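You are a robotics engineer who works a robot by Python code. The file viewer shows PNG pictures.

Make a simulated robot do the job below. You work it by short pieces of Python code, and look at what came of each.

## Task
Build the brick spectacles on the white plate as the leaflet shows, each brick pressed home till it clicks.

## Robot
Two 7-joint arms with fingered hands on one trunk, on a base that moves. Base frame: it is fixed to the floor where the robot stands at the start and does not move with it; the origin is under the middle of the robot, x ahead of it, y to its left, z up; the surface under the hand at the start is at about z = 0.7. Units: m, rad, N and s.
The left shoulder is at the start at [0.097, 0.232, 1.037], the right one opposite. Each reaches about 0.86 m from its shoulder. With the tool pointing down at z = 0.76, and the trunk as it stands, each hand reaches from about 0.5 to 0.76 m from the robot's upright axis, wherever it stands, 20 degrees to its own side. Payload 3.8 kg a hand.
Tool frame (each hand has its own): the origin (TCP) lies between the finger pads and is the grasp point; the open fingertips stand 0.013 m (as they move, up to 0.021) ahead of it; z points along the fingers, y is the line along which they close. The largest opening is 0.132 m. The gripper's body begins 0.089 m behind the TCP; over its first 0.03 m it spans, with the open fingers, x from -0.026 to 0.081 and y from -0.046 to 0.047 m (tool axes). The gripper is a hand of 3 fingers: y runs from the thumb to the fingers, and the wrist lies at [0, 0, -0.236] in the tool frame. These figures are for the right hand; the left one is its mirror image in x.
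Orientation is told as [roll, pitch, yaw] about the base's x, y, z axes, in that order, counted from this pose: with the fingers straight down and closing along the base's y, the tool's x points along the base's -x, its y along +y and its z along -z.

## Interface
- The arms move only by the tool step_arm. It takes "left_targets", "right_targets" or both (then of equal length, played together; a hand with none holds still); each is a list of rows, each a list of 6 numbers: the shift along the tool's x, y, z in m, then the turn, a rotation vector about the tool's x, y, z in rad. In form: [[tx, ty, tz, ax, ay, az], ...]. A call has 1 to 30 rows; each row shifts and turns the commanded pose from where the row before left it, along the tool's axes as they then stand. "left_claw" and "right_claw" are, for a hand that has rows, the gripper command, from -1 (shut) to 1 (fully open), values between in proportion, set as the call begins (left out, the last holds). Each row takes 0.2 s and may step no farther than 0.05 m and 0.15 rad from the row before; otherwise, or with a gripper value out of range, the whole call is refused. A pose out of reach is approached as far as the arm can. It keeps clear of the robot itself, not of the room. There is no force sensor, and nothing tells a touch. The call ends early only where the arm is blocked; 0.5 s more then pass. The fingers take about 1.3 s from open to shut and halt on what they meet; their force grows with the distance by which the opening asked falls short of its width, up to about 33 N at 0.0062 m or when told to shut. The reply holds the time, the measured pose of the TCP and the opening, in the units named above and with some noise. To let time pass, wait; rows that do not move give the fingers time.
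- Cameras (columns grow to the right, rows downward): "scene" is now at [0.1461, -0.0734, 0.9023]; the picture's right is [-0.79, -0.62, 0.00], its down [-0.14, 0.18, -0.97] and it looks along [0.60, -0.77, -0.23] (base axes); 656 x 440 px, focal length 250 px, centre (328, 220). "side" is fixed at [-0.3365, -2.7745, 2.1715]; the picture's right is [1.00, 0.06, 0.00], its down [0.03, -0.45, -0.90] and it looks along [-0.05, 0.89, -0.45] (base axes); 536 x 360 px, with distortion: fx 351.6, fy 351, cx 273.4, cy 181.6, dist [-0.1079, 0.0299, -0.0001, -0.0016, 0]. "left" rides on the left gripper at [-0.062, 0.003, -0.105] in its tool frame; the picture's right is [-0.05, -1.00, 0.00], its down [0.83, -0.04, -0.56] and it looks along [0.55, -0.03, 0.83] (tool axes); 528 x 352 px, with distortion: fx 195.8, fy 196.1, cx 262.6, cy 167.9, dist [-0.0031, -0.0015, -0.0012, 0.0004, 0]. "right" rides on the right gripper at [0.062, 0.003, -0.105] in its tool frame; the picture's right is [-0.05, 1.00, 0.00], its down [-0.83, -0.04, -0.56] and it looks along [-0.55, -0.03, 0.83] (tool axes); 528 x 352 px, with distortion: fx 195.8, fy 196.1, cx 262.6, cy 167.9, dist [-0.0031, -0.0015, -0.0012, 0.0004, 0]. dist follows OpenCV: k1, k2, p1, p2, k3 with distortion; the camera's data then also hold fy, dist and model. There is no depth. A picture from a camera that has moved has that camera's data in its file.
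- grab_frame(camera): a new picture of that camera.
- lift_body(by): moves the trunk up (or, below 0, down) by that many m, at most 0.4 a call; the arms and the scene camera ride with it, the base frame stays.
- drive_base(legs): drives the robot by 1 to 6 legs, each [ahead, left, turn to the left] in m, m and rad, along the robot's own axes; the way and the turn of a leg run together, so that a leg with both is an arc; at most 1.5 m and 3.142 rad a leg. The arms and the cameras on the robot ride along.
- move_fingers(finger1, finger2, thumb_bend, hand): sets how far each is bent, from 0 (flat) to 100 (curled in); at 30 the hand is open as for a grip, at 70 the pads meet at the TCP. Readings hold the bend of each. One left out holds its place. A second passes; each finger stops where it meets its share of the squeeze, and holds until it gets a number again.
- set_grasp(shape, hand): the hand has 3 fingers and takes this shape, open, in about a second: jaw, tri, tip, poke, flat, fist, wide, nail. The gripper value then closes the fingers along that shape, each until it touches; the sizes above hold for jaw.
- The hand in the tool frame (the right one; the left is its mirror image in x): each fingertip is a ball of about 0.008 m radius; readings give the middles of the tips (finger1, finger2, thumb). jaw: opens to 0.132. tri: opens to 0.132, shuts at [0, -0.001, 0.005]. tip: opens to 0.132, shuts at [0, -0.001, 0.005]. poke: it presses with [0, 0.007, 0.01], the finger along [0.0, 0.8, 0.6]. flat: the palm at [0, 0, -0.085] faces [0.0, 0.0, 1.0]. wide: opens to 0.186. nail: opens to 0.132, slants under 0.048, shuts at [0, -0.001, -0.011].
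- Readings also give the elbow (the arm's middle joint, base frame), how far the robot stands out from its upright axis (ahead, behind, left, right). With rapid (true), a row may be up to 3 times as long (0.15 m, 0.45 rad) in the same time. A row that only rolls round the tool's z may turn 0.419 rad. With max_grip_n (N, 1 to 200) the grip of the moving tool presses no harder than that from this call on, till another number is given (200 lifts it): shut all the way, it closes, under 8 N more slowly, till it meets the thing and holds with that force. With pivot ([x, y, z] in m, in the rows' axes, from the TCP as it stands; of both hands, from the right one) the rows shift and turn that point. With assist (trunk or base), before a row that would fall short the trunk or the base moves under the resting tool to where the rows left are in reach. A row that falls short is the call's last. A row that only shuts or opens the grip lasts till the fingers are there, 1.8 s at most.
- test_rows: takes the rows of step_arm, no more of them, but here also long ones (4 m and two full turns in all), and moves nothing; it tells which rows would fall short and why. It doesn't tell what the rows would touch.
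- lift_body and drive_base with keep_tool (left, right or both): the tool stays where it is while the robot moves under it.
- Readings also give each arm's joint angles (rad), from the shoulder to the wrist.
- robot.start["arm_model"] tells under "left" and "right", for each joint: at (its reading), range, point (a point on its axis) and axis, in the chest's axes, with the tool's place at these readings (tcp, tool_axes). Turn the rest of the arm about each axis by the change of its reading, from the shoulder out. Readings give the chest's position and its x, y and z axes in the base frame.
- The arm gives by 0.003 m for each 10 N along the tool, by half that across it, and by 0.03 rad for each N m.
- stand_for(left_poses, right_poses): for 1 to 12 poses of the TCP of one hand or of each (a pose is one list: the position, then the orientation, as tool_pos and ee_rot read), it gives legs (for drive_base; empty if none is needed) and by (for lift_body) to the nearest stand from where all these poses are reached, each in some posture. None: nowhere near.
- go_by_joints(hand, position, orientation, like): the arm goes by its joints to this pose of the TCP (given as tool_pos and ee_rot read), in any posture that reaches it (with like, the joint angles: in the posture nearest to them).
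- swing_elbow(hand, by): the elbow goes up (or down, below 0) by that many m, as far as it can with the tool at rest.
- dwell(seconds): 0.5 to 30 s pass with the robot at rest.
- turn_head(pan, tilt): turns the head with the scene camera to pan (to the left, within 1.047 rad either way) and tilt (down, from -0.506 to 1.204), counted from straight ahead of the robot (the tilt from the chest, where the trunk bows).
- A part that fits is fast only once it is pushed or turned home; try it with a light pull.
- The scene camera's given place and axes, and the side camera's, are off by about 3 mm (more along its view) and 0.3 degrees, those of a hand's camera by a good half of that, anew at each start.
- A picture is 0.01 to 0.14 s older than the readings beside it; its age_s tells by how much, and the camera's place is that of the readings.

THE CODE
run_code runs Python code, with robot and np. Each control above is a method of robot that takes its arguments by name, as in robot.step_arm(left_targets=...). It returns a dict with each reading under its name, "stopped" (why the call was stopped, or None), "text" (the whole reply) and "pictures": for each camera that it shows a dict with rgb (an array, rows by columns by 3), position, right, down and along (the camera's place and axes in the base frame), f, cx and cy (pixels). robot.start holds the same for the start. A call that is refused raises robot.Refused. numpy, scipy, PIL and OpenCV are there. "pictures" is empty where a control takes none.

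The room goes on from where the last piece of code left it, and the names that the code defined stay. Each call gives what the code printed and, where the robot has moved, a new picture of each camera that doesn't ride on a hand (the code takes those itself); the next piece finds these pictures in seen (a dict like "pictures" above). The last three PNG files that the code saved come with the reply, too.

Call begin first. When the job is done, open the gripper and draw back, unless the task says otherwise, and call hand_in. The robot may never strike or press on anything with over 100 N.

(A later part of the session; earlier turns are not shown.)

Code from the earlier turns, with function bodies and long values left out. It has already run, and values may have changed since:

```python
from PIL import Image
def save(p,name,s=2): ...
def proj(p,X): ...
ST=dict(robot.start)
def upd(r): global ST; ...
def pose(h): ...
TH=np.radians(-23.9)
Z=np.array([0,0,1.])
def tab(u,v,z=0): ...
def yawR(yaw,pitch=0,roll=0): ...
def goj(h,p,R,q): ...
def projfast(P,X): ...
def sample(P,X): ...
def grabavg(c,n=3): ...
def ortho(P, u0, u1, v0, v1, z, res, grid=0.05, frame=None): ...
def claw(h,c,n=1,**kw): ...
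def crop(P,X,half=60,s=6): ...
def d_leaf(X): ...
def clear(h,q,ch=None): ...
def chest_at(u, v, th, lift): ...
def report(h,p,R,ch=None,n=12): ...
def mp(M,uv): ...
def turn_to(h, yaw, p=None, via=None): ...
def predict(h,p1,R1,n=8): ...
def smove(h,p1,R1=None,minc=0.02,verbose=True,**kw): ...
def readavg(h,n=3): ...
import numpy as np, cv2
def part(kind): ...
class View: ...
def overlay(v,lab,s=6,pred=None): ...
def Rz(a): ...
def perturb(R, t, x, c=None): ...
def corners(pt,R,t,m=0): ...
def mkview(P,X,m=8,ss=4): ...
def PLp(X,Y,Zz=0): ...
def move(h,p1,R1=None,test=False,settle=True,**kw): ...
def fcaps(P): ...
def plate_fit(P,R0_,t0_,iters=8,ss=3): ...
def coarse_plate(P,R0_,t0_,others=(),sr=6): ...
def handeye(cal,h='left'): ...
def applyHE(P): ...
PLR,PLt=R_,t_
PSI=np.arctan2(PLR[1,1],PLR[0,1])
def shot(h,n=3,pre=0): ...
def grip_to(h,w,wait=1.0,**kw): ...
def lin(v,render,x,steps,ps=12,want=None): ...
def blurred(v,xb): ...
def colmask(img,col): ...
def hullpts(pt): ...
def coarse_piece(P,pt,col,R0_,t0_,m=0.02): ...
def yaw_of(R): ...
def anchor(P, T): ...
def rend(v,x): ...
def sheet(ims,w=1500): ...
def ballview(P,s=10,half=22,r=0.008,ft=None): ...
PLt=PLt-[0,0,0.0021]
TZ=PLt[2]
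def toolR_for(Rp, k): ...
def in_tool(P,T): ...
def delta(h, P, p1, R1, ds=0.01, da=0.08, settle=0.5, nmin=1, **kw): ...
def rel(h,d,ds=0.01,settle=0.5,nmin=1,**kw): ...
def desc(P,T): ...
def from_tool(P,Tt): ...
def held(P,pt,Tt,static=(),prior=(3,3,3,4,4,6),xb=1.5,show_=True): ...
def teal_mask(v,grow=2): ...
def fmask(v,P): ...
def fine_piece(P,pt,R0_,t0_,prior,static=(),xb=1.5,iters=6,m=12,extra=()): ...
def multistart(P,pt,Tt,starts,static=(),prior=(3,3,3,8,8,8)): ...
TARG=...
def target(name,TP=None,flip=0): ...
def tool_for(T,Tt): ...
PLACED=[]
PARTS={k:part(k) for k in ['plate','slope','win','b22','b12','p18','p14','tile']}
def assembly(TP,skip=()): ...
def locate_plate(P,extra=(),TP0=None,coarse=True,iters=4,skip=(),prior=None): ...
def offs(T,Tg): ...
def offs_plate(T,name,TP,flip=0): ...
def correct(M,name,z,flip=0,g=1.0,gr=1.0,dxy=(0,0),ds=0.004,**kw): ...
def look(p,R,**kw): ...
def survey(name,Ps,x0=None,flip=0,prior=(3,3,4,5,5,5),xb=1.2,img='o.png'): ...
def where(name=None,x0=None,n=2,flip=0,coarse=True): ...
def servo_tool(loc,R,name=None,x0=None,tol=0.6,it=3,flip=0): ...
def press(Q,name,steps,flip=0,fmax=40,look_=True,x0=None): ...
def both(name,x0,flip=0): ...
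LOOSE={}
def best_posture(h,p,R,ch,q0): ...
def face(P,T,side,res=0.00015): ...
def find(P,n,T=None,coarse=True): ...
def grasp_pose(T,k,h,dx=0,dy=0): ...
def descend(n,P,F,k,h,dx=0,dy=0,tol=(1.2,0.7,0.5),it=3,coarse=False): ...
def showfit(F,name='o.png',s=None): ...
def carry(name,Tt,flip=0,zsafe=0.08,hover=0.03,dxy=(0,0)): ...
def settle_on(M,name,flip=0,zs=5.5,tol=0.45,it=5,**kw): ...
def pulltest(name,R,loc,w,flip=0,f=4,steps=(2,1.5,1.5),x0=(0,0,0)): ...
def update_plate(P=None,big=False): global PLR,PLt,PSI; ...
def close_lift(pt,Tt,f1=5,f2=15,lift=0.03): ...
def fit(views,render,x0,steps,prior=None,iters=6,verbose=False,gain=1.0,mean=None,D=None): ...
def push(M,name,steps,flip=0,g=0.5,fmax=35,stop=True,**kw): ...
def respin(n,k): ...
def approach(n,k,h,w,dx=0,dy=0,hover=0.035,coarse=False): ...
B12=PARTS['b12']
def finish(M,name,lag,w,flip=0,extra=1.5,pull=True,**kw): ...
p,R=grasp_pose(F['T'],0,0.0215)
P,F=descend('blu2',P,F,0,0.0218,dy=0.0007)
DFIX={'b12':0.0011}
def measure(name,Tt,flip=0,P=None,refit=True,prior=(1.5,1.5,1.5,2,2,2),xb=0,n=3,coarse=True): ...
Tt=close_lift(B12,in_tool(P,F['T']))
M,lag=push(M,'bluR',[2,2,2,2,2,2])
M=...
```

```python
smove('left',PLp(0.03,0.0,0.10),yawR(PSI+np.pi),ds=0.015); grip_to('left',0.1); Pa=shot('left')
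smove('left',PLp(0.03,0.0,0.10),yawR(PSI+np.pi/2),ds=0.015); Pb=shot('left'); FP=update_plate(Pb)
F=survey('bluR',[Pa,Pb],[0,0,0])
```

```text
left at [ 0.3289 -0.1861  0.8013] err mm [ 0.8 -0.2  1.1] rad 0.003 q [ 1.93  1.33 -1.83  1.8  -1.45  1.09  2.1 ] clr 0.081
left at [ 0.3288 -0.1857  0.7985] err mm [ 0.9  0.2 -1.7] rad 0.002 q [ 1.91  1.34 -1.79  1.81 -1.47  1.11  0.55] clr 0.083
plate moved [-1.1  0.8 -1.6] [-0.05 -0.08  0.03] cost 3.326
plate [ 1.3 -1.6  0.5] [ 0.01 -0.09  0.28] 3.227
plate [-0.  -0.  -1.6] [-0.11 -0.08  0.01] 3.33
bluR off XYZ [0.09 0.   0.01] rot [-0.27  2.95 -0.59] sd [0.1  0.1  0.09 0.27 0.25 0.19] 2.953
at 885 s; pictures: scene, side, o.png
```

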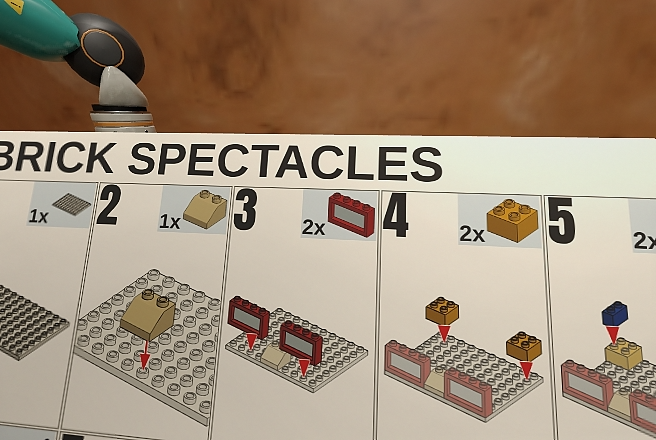

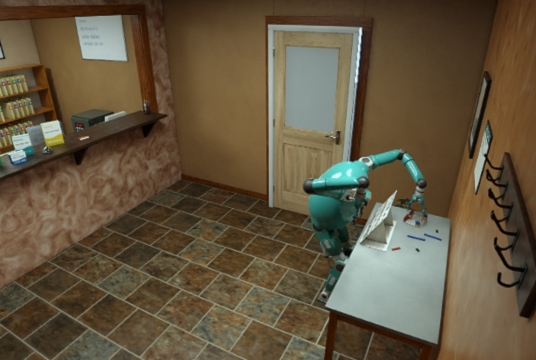

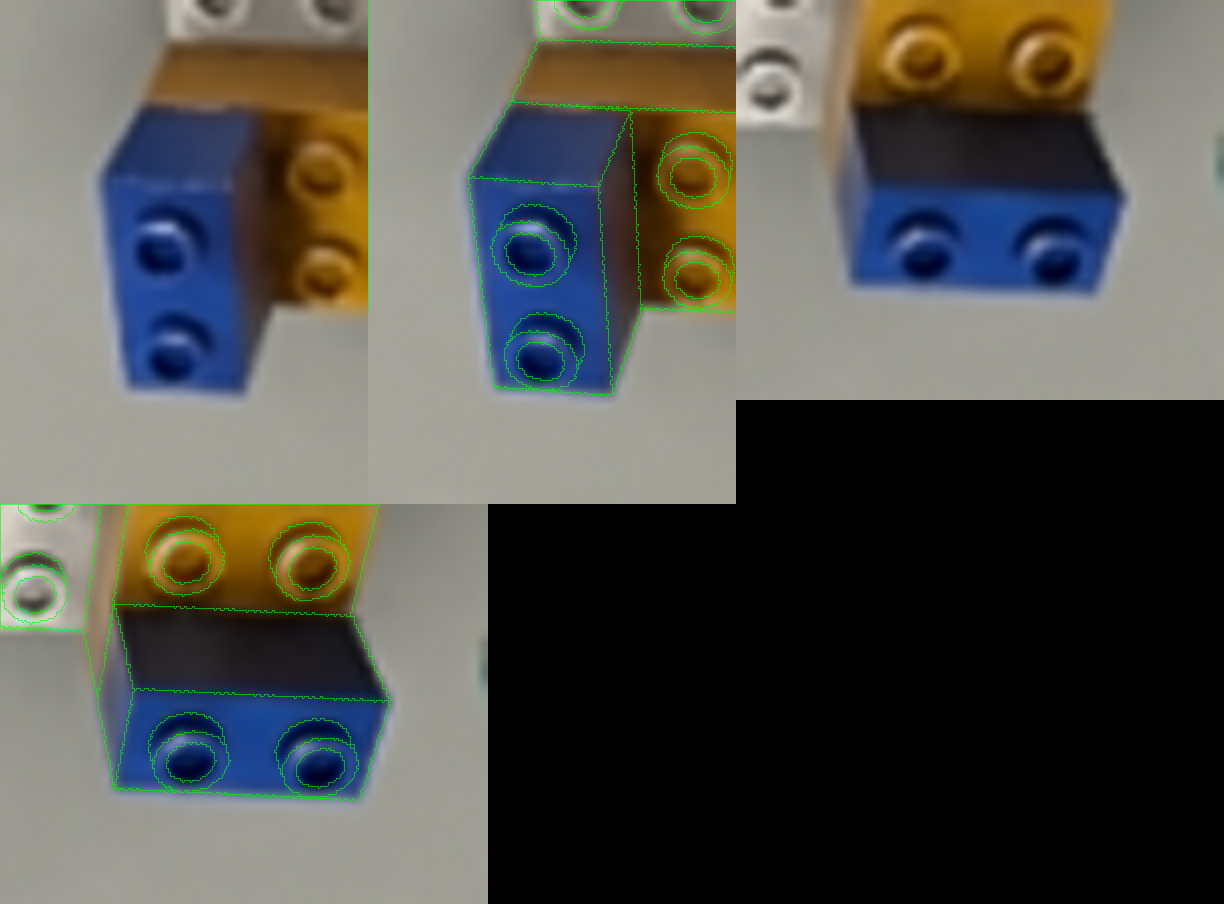

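```python
def toppress(name,X,Y,ztop,yaw,steps=(3,2,2,2,2),fmax=26,flip=0,w=0.004,ny=6.5,tol=0.7):
    # nails of the two fingers come down on plate point X,Y at height ztop (mm)
    R=yawR(PSI+yaw); loc=np.array([X,Y,ztop+14.3+2.5])-PLR.T@R[:,1]*ny
    p0,_=pose('left'); smove('left',np.r_[PLp(*(loc*1e-3))[:2],max(p0[2],TZ+loc[2]*1e-3+0.015)],R,ds=0.015,verbose=False)
    if abs(ST['left_width']-w)>0.003: grip_to('left',w,wait=1.5)
    smove('left',PLp(*(loc*1e-3))+0.004*Z,R,ds=0.005,verbose=False)
    Q=servo_tool(loc,R,name,[0,0,0],flip=flip,tol=tol,it=4)
    Q,cmd=press(Q,name,steps,flip=flip,fmax=fmax,look_=False,x0=[0,0,0])
    rel('left',[0,0,(cmd+12)*1e-3],ds=0.003); return Q
Q=toppress('bluR',70,48,44.8+3.85,np.pi,steps=(3,2,2,2,2))
smove('left',PLp(0.03,0.0,0.10),yawR(PSI+np.pi),ds=0.015); grip_to('left',0.1); Pa=shot('left')
smove('left',PLp(0.03,0.0,0.10),yawR(PSI+np.pi/2),ds=0.015); Pb=shot('left')
F=survey('bluR',[Pa,Pb],[0,0,0])
```

```text
tool at [63.15 49.57 70.49] err [-0.35  1.57  5.04] cost 3.015
tool at [63.48 48.11 65.16] err [-0.02  0.11 -0.29] cost 2.987
cmd 3 tool [64.17 49.31 63.64] moved [ 0.69  1.2  -1.52] F~ 4.9 ft [ 10.8   4.8  10.9   4.7 -10.6   4.2] pl [-0.6 -2.  -1. ]
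cmd 5 tool [64.06 49.18 63.62] moved [ 0.58  1.06 -1.54] F~ 11.5 ft [ 10.6   5.5  11.1   5.5 -10.6   4.2] pl [-0.5 -1.9 -0.8]
cmd 7 tool [65.21 49.48 63.17] moved [ 1.73  1.37 -1.99] F~ 16.7 ft [ 10.6   5.5   9.3   5.7 -10.6   4.2] pl [ 0.9 -0.6 -0.1]
cmd 9 tool [65.84 49.43 63.35] moved [ 2.36  1.32 -1.81] F~ 24.0 ft [  8.6   4.6   9.7   4.8 -10.6   4.2] pl [ 0.8 -1.3 -0.5]
cmd 11 tool [66.06 49.55 62.7 ] moved [ 2.58  1.44 -2.45] F~ 28.5 ft [  8.6   4.6   9.7   4.8 -10.6   4.2] pl [ 0.7 -1.3 -0.4]
left at [ 0.3282 -0.1867  0.7984] err mm [-1.4 -0.9 -1.8] rad 0.006 q [ 1.94  1.33 -1.84  1.8  -1.45  1.08  2.12] clr 0.079
left at [ 0.3289 -0.1839  0.7994] err mm [ 0.4  1.4 -0.8] rad 0.008 q [ 1.9   1.34 -1.79  1.79 -1.46  1.11  0.53] clr 0.084
plate [ 1.  -2.5 -0.5] [-0.11 -0.02  0.33] 3.161
plate [-0.4 -1.3 -1.2] [-0.2  -0.1   0.19] 3.399
bluR off XYZ [ 0.21 -0.   -0.29] rot [-0.59  0.37 -0.8 ] sd [0.12 0.11 0.13 0.27 0.28 0.25] 2.947
at 924 s; pictures: scene, side, o.png
```

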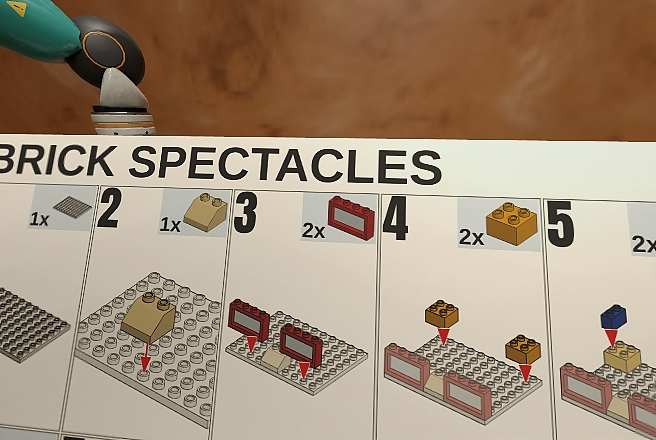

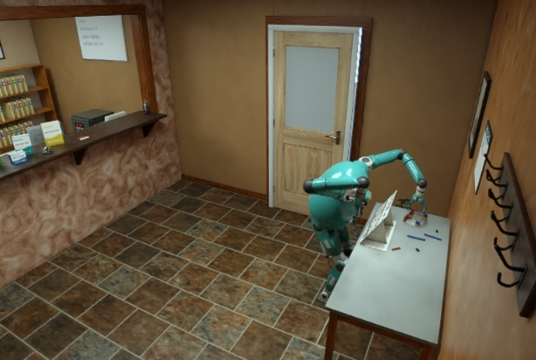

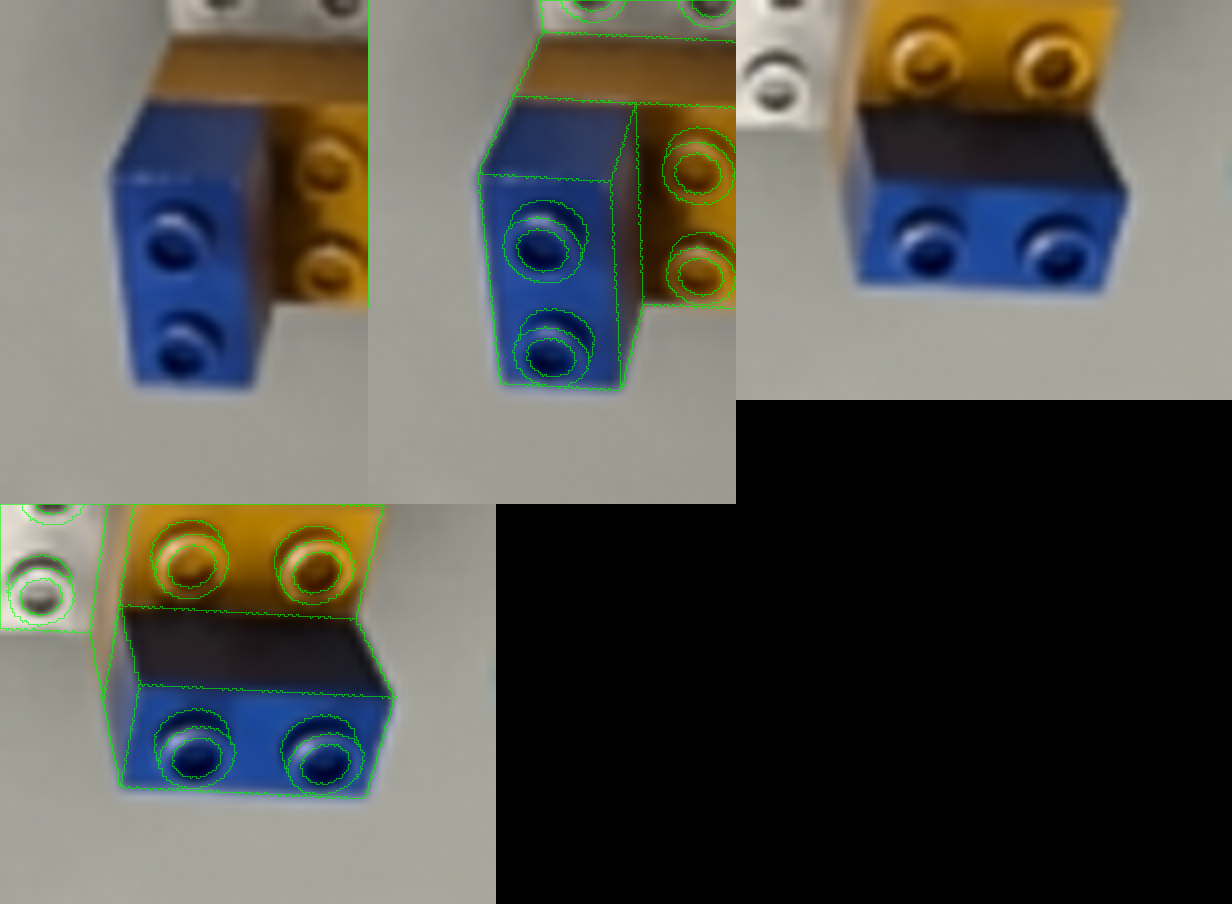

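```python
def ring(zz=0.105):
    Ps=[]
    for (X,Y,yaw,tl) in [(0.0,-0.06,np.pi,0.0),(-0.04,-0.03,0.75*np.pi,0.0),(-0.02,0.0,0.5*np.pi,0.0),(0.0,0.02,0.0,0.0)]:
        smove('left',PLp(X,Y,zz),yawR(PSI+yaw),ds=0.02,verbose=False); Ps.append(shot('left'))
    return Ps
def survey_all(Ps,names=None):
    for P in Ps:
        if 'anch' not in P:
            FP=locate_plate(P); FP=locate_plate(P,TP0=FP['T'],coarse=False,iters=3); P['anch']=anchor(P,FP['T'])
    out={}
    for n in names or PLACED:
        pt=PARTS[TARG[n][0]]; T=target(n); good=[]
        for P in Ps:
            uv=proj(P['anch'],T[1]+pt['h']*Z)[0]
            if 15<uv[0]<513 and 15<uv[1]<300:
                v=mkview(P['anch'],corners(pt,*T),ss=1,m=2); fmask(v,P['anch'])
                if v.mask.mean()>0.6: good.append(P)
        if good: out[n]=survey(n,good,[0,0,0],xb=0,img=None); print('     views',len(good))
    return out
update_plate(Pb); grip_to('left',0.125)
Ps=ring(); SV=survey_all(Ps)
sheet([np.array(Image.fromarray(P['rgb']).resize((792,528),Image.LANCZOS)) for P in Ps],1600).save('o.png')
```

```text
plate moved [-0.4 -1.3 -1.2] [-0.18 -0.1   0.18] cost 3.377
slope off XYZ [-0.22 -0.15  0.29] rot [-0.28 -0.43 -0.05] sd [0.09 0.04 0.08 0.14 0.23 0.13] 3.317
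     views 4
winL off XYZ [-0.05 -0.02 -0.08] rot [-0.09  0.08  0.07] sd [0.06 0.06 0.04 0.1  0.1  0.05] 2.877
     views 4
winR off XYZ [-0.09 -0.02 -0.23] rot [-0.04  0.33  0.01] sd [0.09 0.09 0.05 0.14 0.1  0.08] 3.283
     views 4
yelR off XYZ [0.04 0.01 0.02] rot [-0.21 -0.09 -0.15] sd [0.1  0.07 0.1  0.22 0.3  0.12] 3.623
     views 4
yelL off XYZ [-0.53 -0.02  0.32] rot [0.23 1.35 0.42] sd [0.05 0.07 0.07 0.2  0.15 0.16] 3.425
     views 4
bluL off XYZ [ 0.    0.1  -0.11] rot [ 0.11 -0.12  0.43] sd [0.07 0.06 0.06 0.18 0.21 0.15] 3.038
     views 4
bluR off XYZ [ 0.06 -0.03 -0.08] rot [-0.58  0.38 -0.58] sd [0.08 0.09 0.06 0.21 0.23 0.2 ] 3.105
     views 4
at 944 s; pictures: scene, side, o.png
```

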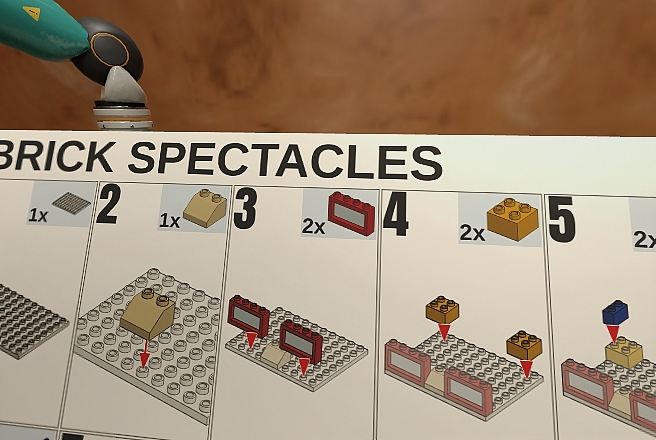

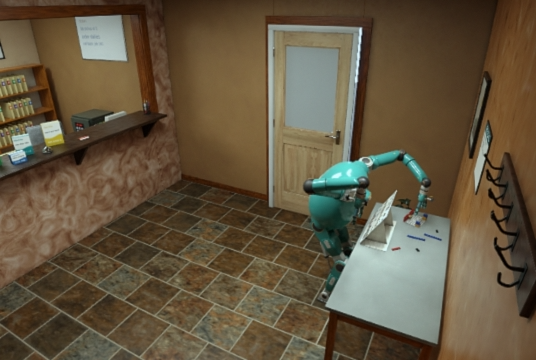

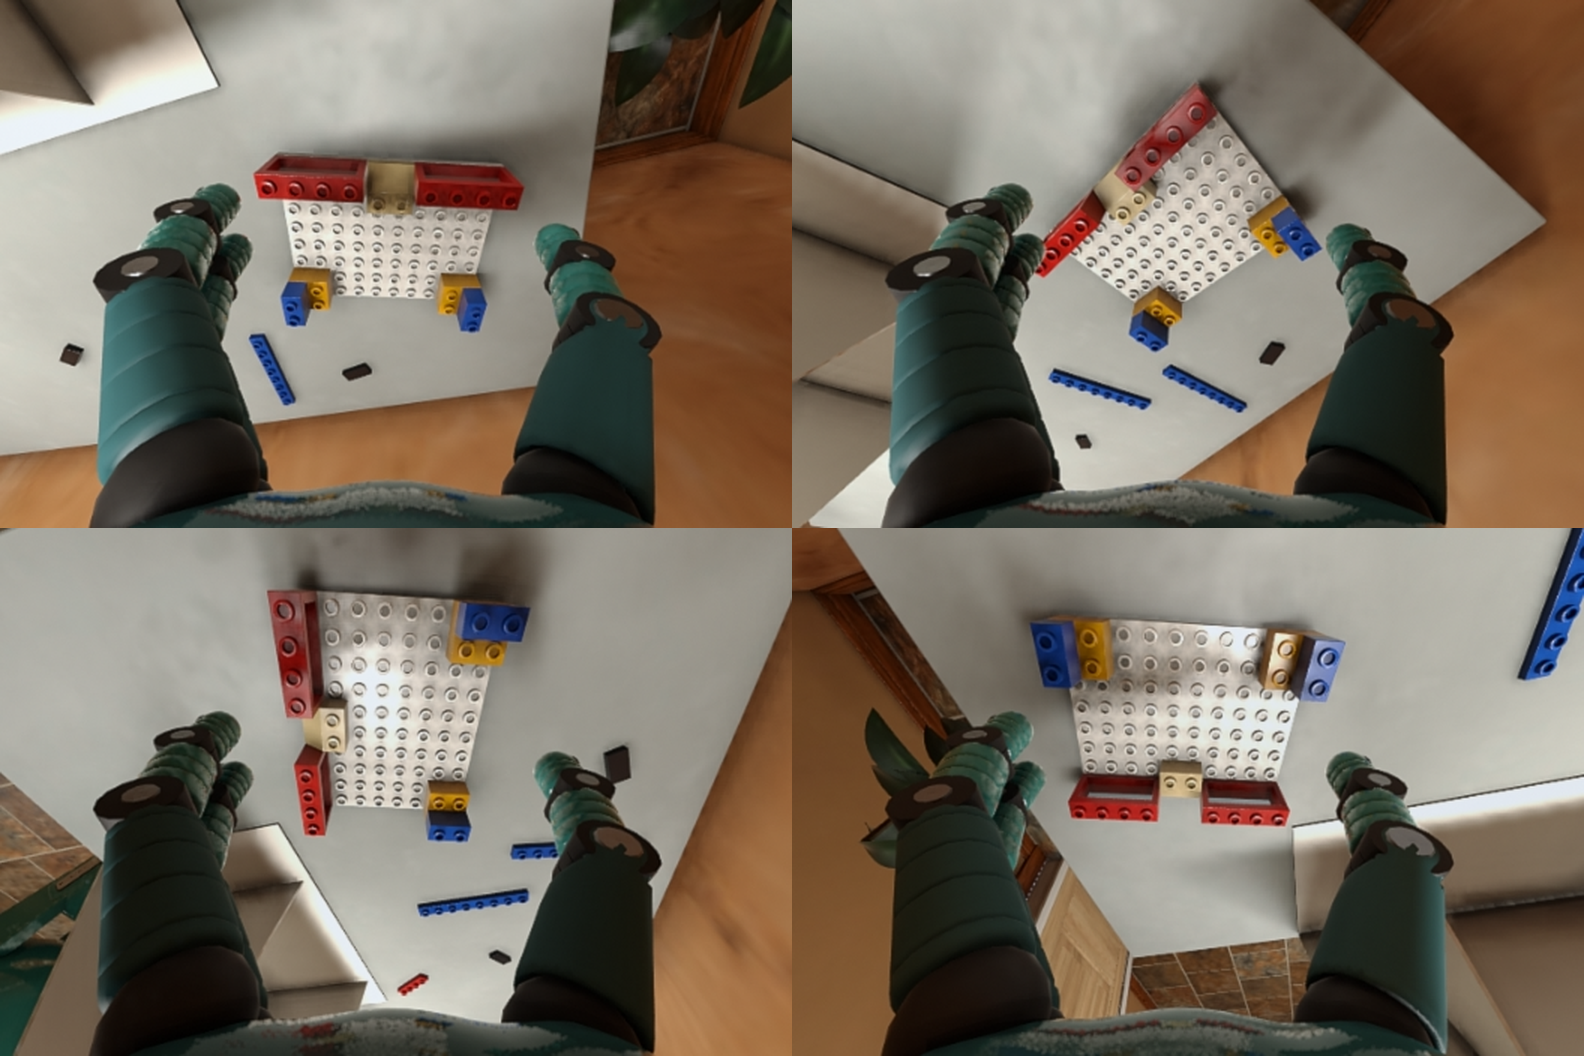

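```python
R=yawR(PSI-np.pi/2); grip_to('left',0.02,wait=1.5); print(ST['left_fingertips'])
loc=np.array([0,-48.5+19.0,42.5])
smove('left',PLp(0,-0.0295,0.085),R,ds=0.015)
smove('left',PLp(0,-0.0295,0.066),R,ds=0.008)
Q=servo_tool([0,-29.5,62],R,tol=0.8)
save(Q,'left.png')
```

```text
[[-0.0115, 0.019, 0.0043], [0.0117, 0.0178, 0.005], [0.0009, -0.0193, 0.0043]]
left at [ 0.3066 -0.1497  0.7851] err mm [-2.4 -1.3 -0.1] rad 0.009 q [ 1.82  1.45 -1.74  1.87 -1.52  1.1  -2.64] clr 0.078
left at [ 0.3097 -0.147   0.7667] err mm [ 1.5 -0.1  0.5] rad 0.004 q [ 1.78  1.43 -1.75  1.84 -1.54  1.05 -2.64] clr 0.078
tool at [ -1.88 -29.38  66.45] err [-1.88  0.12  4.45] cost 3.25
tool at [  0.01 -29.44  61.16] err [ 0.01  0.06 -0.84] cost 3.237
at 956 s; pictures: scene, side, left.png
```

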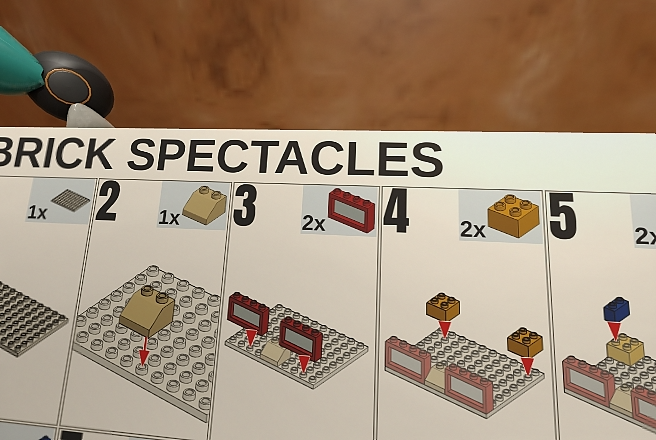

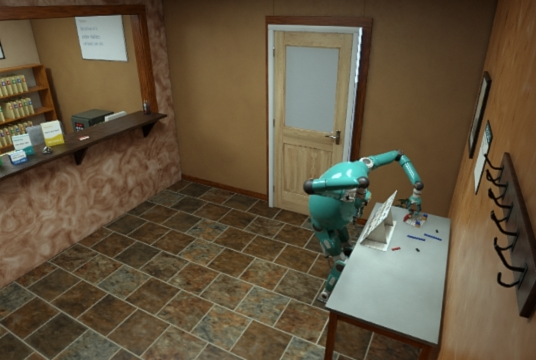

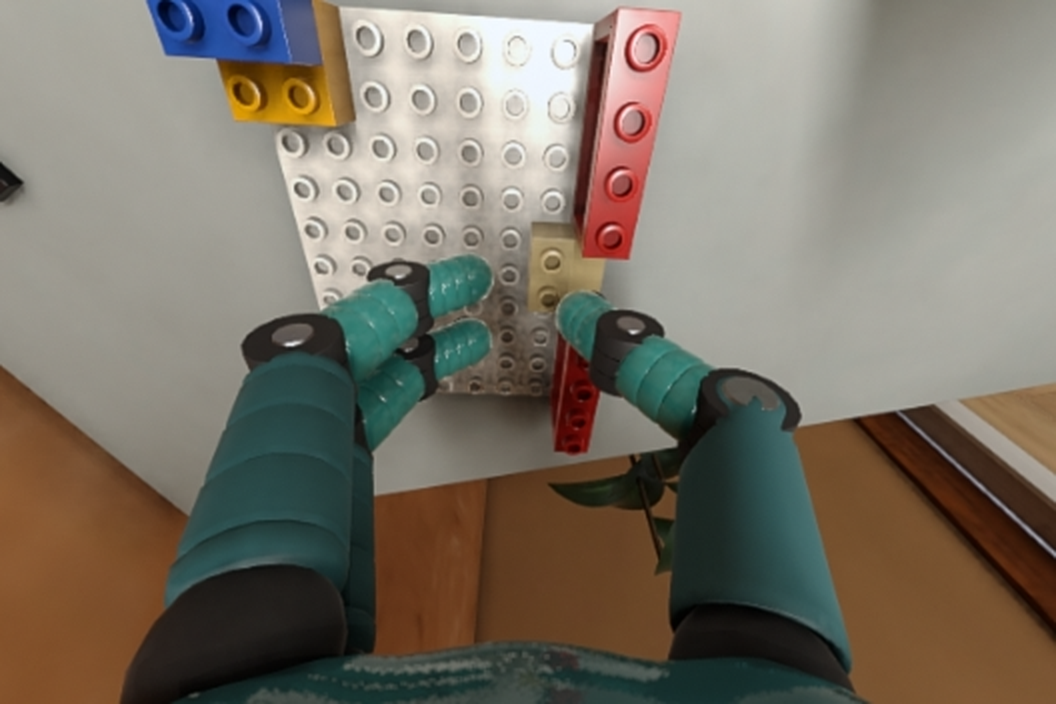

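```python
delta('left',Q,PLp(0,-0.0283,0.042),R,ds=0.004)
Q=servo_tool([0,-28.3,41.5],R,tol=0.8)
Q1,cmd=press(Q,None,[3,2,2,2,2],fmax=22,look_=False)
rel('left',[0,0,0.045],ds=0.004); grip_to('left',0.125)
smove('left',PLp(0,0,0.105),yawR(PSI),ds=0.02)
Ps=ring(); SV=survey_all(Ps,['slope','winL','winR'])
```

```text
tool at [ -0.56 -27.44  43.21] err [-0.56  0.86  1.71] cost 3.178
tool at [ -0.02 -28.34  41.23] err [-0.02 -0.04 -0.27] cost 3.203
cmd 3 tool [ -0.23 -29.44  38.95] moved [-0.21 -1.11 -2.28] F~ 2.4 ft [ 19.    4.3  17.8   5.  -19.3   4.3] pl [ 1.5 -0.   0.4]
cmd 5 tool [ -0.44 -29.21  38.19] moved [-0.42 -0.87 -3.04] F~ 6.5 ft [ 19.    4.3  17.8   5.  -19.3   4.3] pl [0.2 0.8 0.5]
cmd 7 tool [ -0.08 -29.34  37.8 ] moved [-0.06 -1.   -3.43] F~ 11.9 ft [ 19.    4.3  17.8   5.  -19.3   4.3] pl [ 1.2  2.1 -0.7]
cmd 9 tool [ -0.07 -29.25  37.55] moved [-0.05 -0.92 -3.68] F~ 17.7 ft [ 19.    4.3  17.8   5.  -19.3   4.3] pl [ 1.2  2.2 -0.7]
cmd 11 tool [ -0.04 -29.1   37.82] moved [-0.02 -0.76 -3.41] F~ 25.3 ft [ 19.    4.3  17.8   5.  -19.3   4.3] pl [ 1.2  2.2 -0.7]
left at [ 0.3362 -0.1549  0.8049] err mm [ 0.   1.1 -0.3] rad 0.004 q [ 1.86  1.39 -1.74  1.76 -1.45  1.13 -1.12] clr 0.106
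Traceback (most recent call last):
  File "code98", line 7, in <module>
    Ps=ring(); SV=survey_all(Ps,['slope','winL','winR'])
  File "code96", line 5, in ring
    smove('left',PLp(X,Y,zz),yawR(PSI+yaw),ds=0.02,verbose=False); Ps.append(shot('left'))
    ~~~~~^^^^^^^^^^^^^^^^^^^^^^^^^^^^^^^^^^^^^^^^^^^^^^^^^^^^^^^^
  File "code23", line 11, in smove
    if min(w.values())<minc or ee>0.02: raise RuntimeError(f'unsafe {w} {mm} {ee} {q}')
                                        ^^^^^^^^^^^^^^^^^^^^^^^^^^^^^^^^^^^^^^^^^^^^^^^
RuntimeError: unsafe {'upper': 0.2, 'fore': -0.01, 'hand': -0.013, 'cam': 0.014, 'fing': 0.027} 0.010000000000000231 0.4894649860837791 [ 2.3333  1.2462 -2.5556  2.3055 -2.3241  0.8344 -2.992 ]
at 979 s; pictures: scene, side
```

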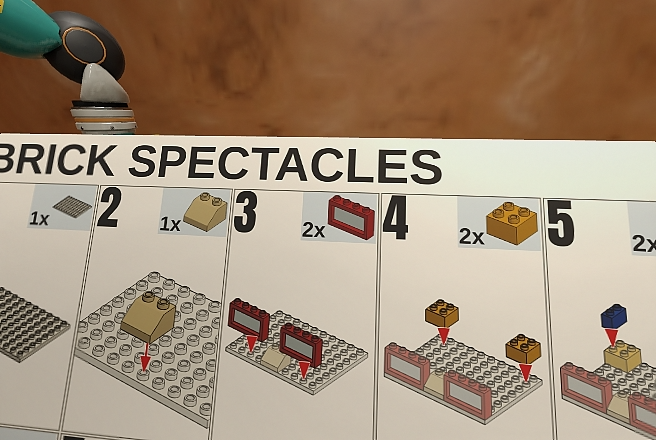

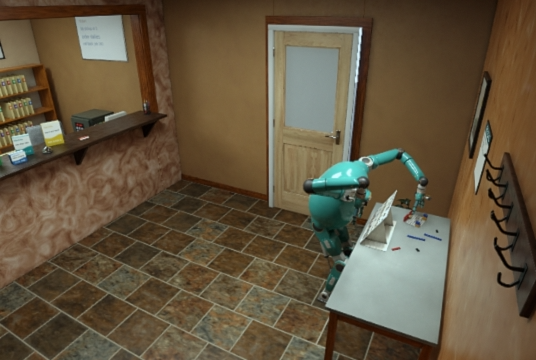

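```python
def ring(zz=0.105,rev=False):
    Ps=[]; L=[(0.0,-0.06,np.pi),(-0.04,-0.03,0.75*np.pi),(-0.02,0.0,0.5*np.pi),(0.0,0.02,0.0)]
    for (X,Y,yaw) in (L[::-1] if rev else L):
        smove('left',PLp(X,Y,zz),yawR(PSI+yaw),ds=0.02,verbose=False); Ps.append(shot('left'))
    return Ps
Ps=ring(rev=True); SV=survey_all(Ps,['slope','winL','winR'])
```

```text
slope off XYZ [-0.3  -0.09 -0.01] rot [-0.1   0.72 -0.08] sd [0.08 0.06 0.07 0.17 0.2  0.15] 3.89
     views 4
winL off XYZ [-0.11 -0.07 -0.11] rot [-0.17  0.13  0.09] sd [0.07 0.08 0.05 0.12 0.11 0.06] 3.65
     views 4
winR off XYZ [-0.17  0.02 -0.14] rot [ 0.02  0.38 -0.04] sd [0.08 0.08 0.04 0.13 0.09 0.07] 3.773
     views 4
at 995 s; pictures: scene, side
```

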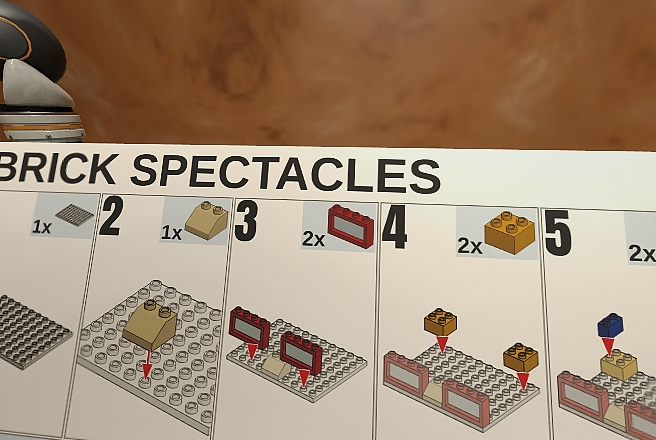

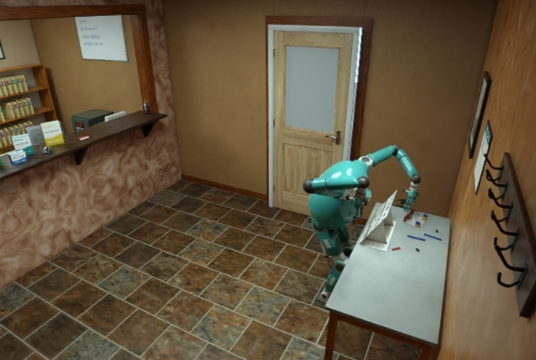

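```python
P18=PARTS['p18']
smove('left',tab(0.37,-0.33,0.82),yawR(TH+0.85*np.pi),ds=0.02)
upd(robot.set_grasp(shape='nail',hand='left')); grip_to('left',0.027,wait=1.5); print(ST['left_fingertips'],ST['left_width'])
p,R=grasp_pose(LOOSE['p18B'][2],0,0.003)
smove('left',p+0.06*Z,R,ds=0.015); smove('left',p+0.025*Z,R,ds=0.01)
P=shot('left'); F=find(P,'p18B',coarse=False); F=find(P,'p18B',coarse=False); showfit(F); save(P,'left.png'); print(clear('left',ST['left_joint angles']))
```

```text
left at [ 0.3708 -0.3307  0.8203] err mm [ 0.4 -1.   0.3] rad 0.003 q [ 2.01  0.96 -1.76  1.61 -1.39  1.18  2.12] clr 0.103
[[-0.012, 0.0215, -0.0107], [0.0119, 0.022, -0.0116], [-0.0005, -0.0237, -0.0119]] 0.0291
left at [ 0.3759 -0.3988  0.7643] err mm [-0.7 -0.   1.7] rad 0.004 q [ 1.95  0.72 -1.78  1.44 -1.42  1.11  2.66] clr 0.091
left at [ 0.3753 -0.3977  0.7288] err mm [-0.8  1.2  1.2] rad 0.009 q [ 1.89  0.68 -1.8   1.38 -1.44  1.07  2.64] clr 0.083
p18B iou err 0 at [ 0.3746 -0.3973  0.7012] 0.3 moved mm [-1.3  1.9  1.5] cost 2.842 | in tool mm [-0.63 -0.45 27.82] rot about tool axes deg [ 0.07  0.38 -0.31]
p18B iou err 0 at [ 0.3745 -0.3973  0.7013] 0.3 moved mm [-0.   0.   0.1] cost 2.839 | in tool mm [-0.68 -0.46 27.71] rot about tool axes deg [ 0.13  0.32 -0.31]
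{'upper': 0.083, 'fore': 0.09, 'hand': 0.133, 'cam': 0.088, 'fing': 0.141}
at 1009 s; pictures: scene, side, o.png, left.png
```

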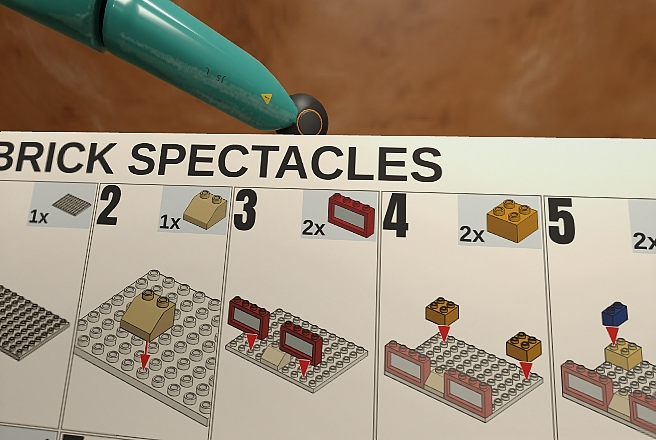

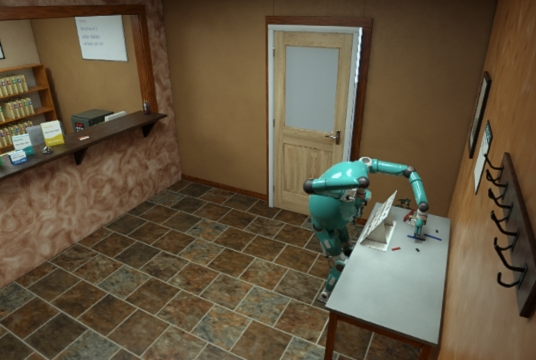

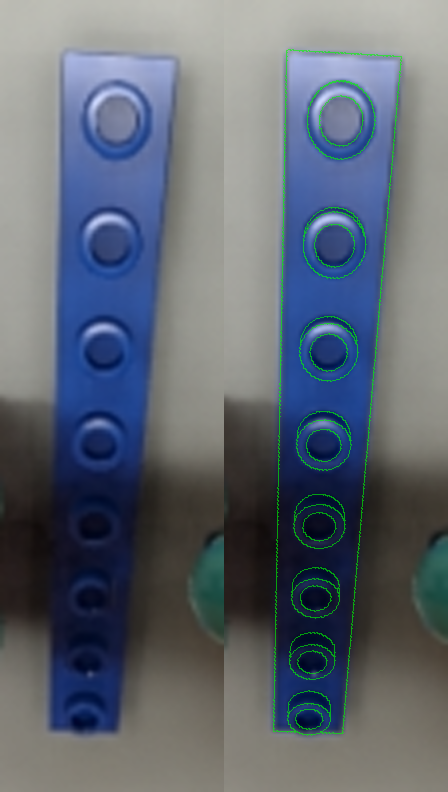

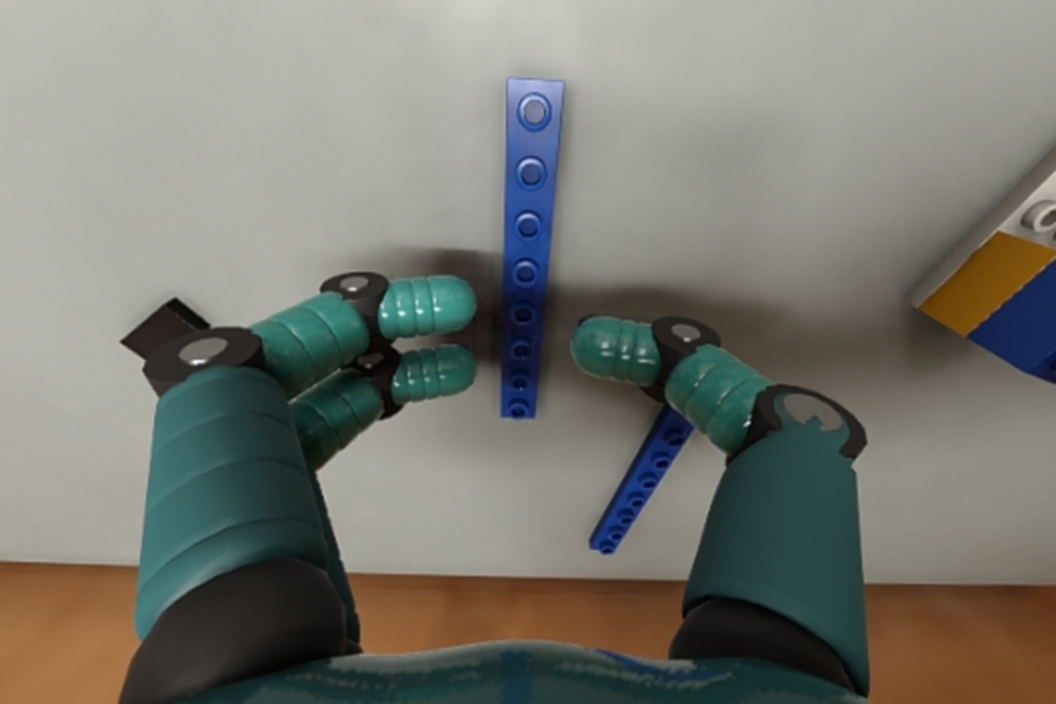

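```python
def touch_down(n,P,F,k=0,h0=0.003,dx=0,dy=0.0007,maxn=7,over=0.9):
    P,F=descend(n,P,F,k,h0,dx=dx,dy=dy,tol=(1.2,0.7,1.0)); z0=in_tool(P,F['T'])[1][2]*1000; cmd=0; zs=[z0]
    for i in range(maxn):
        p,R=grasp_pose(F['T'],k,h0,dx,dy); e=p-P['tp']; e[2]=0
        rel('left',0.4*e-0.001*Z); cmd+=1; P=shot('left',2); F=find(P,n,coarse=False); z=in_tool(P,F['T'])[1][2]*1000; zs.append(z)
        print('   cmd',cmd,'height',round(z,2),'reading',round((P['tp'][2]-TZ)*1000,1),'ft z',np.round(P['ft'][:,2]*1000,1))
        if len(zs)>2 and zs[-3]-z<0.6 and z<1.5: break
    return P,F
P,F=touch_down('p18B',P,F); save(P,'left.png')
```

```text
p18B iou err 0 at [ 0.375  -0.3985  0.6996] 0.3 moved mm [-0.  -1.3 -1.7] cost 2.726 | in tool mm [ 0.07 -1.8   2.64] rot about tool axes deg [ 0.17 -0.15  0.28]
p18B iou err 0 at [ 0.3753 -0.397   0.7   ] 0.3 moved mm [0.8 1.2 0.4] cost 2.781 | in tool mm [-0.28 -0.26  2.75] rot about tool axes deg [ 0.29 -0.08 -0.26]
left over [-0.27  0.44 -0.25]
p18B iou err 0 at [ 0.3753 -0.3967  0.7003] 0.3 moved mm [0.1 0.2 0.3] cost 2.81 | in tool mm [-0.25 -0.25  1.72] rot about tool axes deg [ 0.34 -0.1  -0.24]
   cmd 1 height 1.72 reading 1.8 ft z [-10.7 -11.6 -11.9]
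p18B iou err 0 at [ 0.3759 -0.3984  0.7004] 0.3 moved mm [-0.1 -1.8  0.1] cost 2.698 | in tool mm [-0.33 -0.22  0.27] rot about tool axes deg [ 0.39 -0.08 -0.25]
   cmd 2 height 0.27 reading 0.5 ft z [-10.7 -11.6 -11.9]
p18B iou err 0 at [ 0.3753 -0.3979  0.7001] 0.3 moved mm [-0.4  0.7 -0.3] cost 2.835 | in tool mm [-0.34 -0.22 -0.71] rot about tool axes deg [ 0.42 -0.11 -0.25]
   cmd 3 height -0.71 reading -0.8 ft z [-10.7 -11.6 -11.9]
p18B iou err 0 at [ 0.3748 -0.3992  0.7005] 0.3 moved mm [-1.  -1.   0.4] cost 2.793 | in tool mm [-0.49 -1.17 -1.82] rot about tool axes deg [ 0.38 -0.2  -0.27]
   cmd 4 height -1.82 reading -1.5 ft z [-10.7 -11.6 -11.9]
p18B iou err 0 at [ 0.3746 -0.3973  0.7002] 0.3 moved mm [ 0.6  1.8 -0.3] cost 2.717 | in tool mm [-0.51 -1.15 -2.88] rot about tool axes deg [ 0.38 -0.2  -0.29]
   cmd 5 height -2.88 reading -2.9 ft z [-10.7 -11.6 -11.9]
p18B iou err 0 at [ 0.3737 -0.3966  0.7001] 0.3 moved mm [-0.5  1.1 -0.1] cost 2.773 | in tool mm [ 0.5  -0.82 -2.72] rot about tool axes deg [ 0.43 -0.06 -0.27]
   cmd 6 height -2.72 reading -2.8 ft z [-10.7 -11.6 -11.9]
p18B iou err 0 at [ 0.3737 -0.3966  0.7002] 0.3 moved mm [-0.  -0.   0.1] cost 2.634 | in tool mm [ 0.34 -0.93 -3.18] rot about tool axes deg [ 0.45 -0.1  -0.27]
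   cmd 7 height -3.18 reading -3.2 ft z [-11.3 -10.9 -11.9]
at 1029 s; pictures: scene, side, o.png, left.png
```

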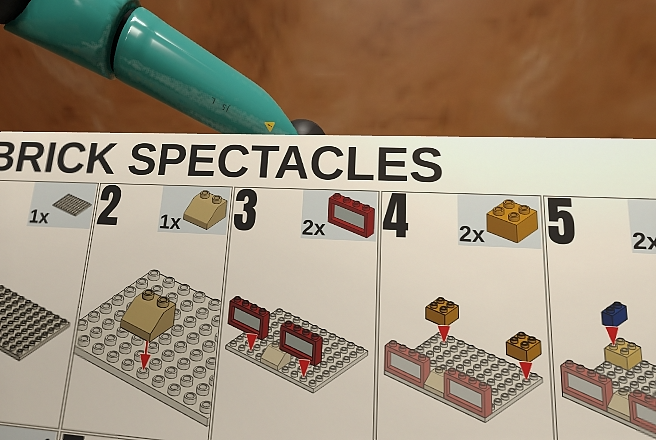

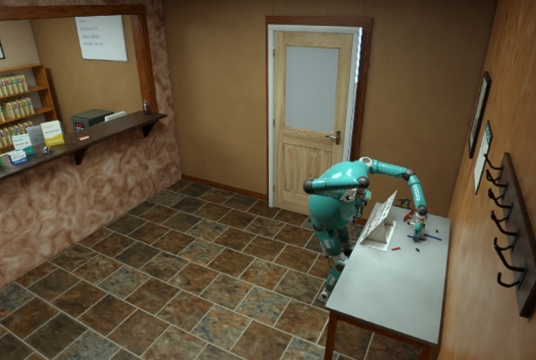

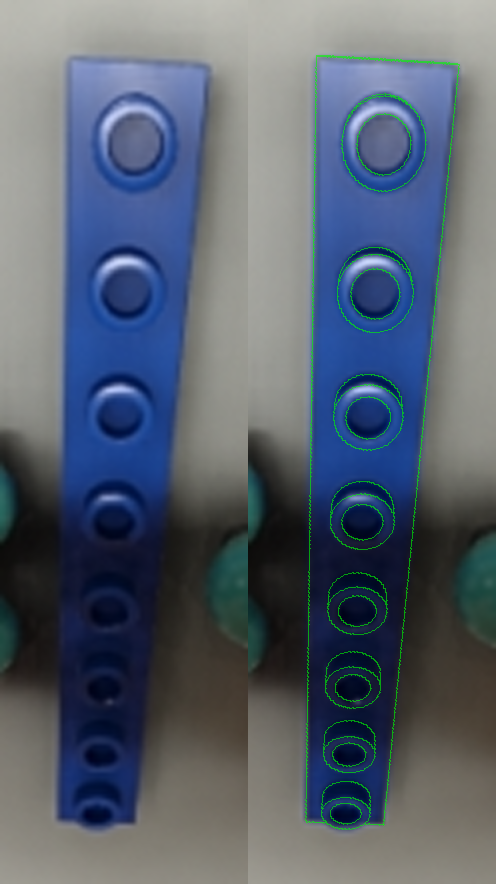

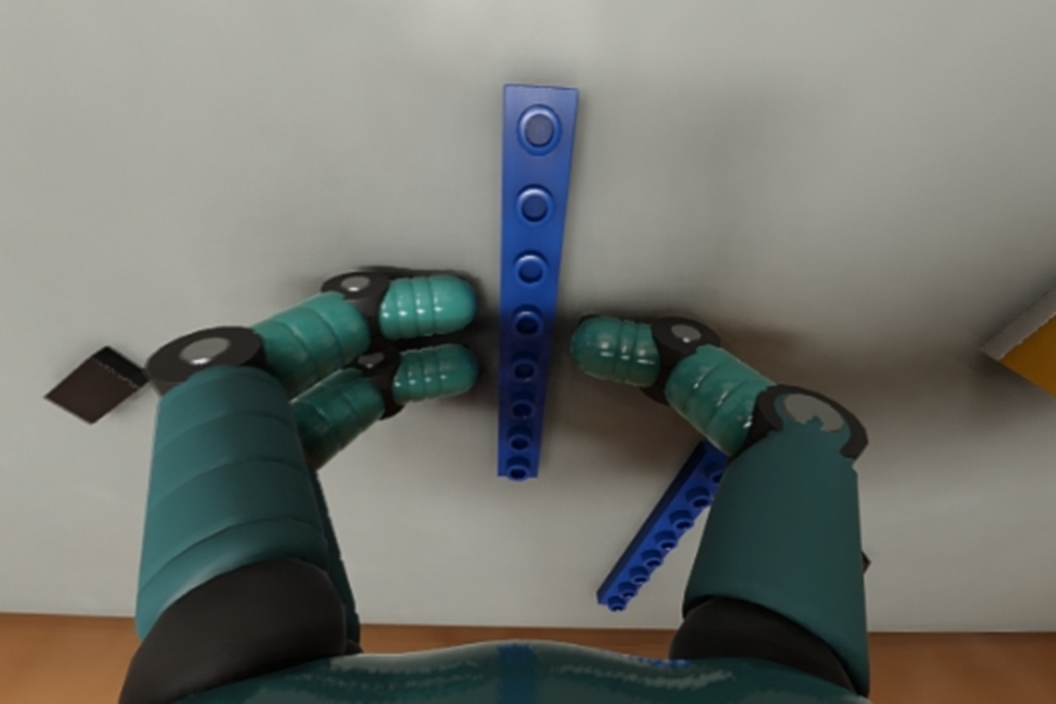

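```python
import inspect
Tt=in_tool(P,F['T']); print(np.round(Tt[1]*1000,2))
claw('left',-1,max_grip_n=5); upd(robot.dwell(seconds=1.0)); print('w',ST['left_width'])
P=shot('left'); print(P['ft']); F=held(P,P18,Tt); Tt=F['Tt']; save(P,'a.png') if False else None
rel('left',[0,0,0.024],ds=0.008)
P=shot('left'); print(P['w'],P['ft'].ravel()); F=held(P,P18,Tt); Tt=F['Tt']
from PIL import Image
Image.fromarray(P['rgb']).resize((1056,704),Image.LANCZOS).save('a.png')
```

```text
[ 0.34 -0.93 -3.18]
w 0.0112
[[-0.0114  0.0123 -0.0107]
 [ 0.0124  0.0114 -0.0113]
 [ 0.0007 -0.0165 -0.0131]]
in tool mm [ 0.42 -2.13 -3.31] rot about tool axes deg [ 0.47 -0.1  -0.04] sd [0.06 0.04 0.1  0.28 0.07 0.02] cost 2.753
0.0092 [-0.0122  0.0109 -0.0105  0.012   0.0104 -0.011  -0.0007 -0.017  -0.0119]
in tool mm [ 0.69 -1.82 -0.97] rot about tool axes deg [-11.43   1.36   0.11] sd [0.02 0.04 0.06 0.22 0.08 0.04] cost 2.531
at 1035 s; pictures: scene, side, o.png, a.png
```

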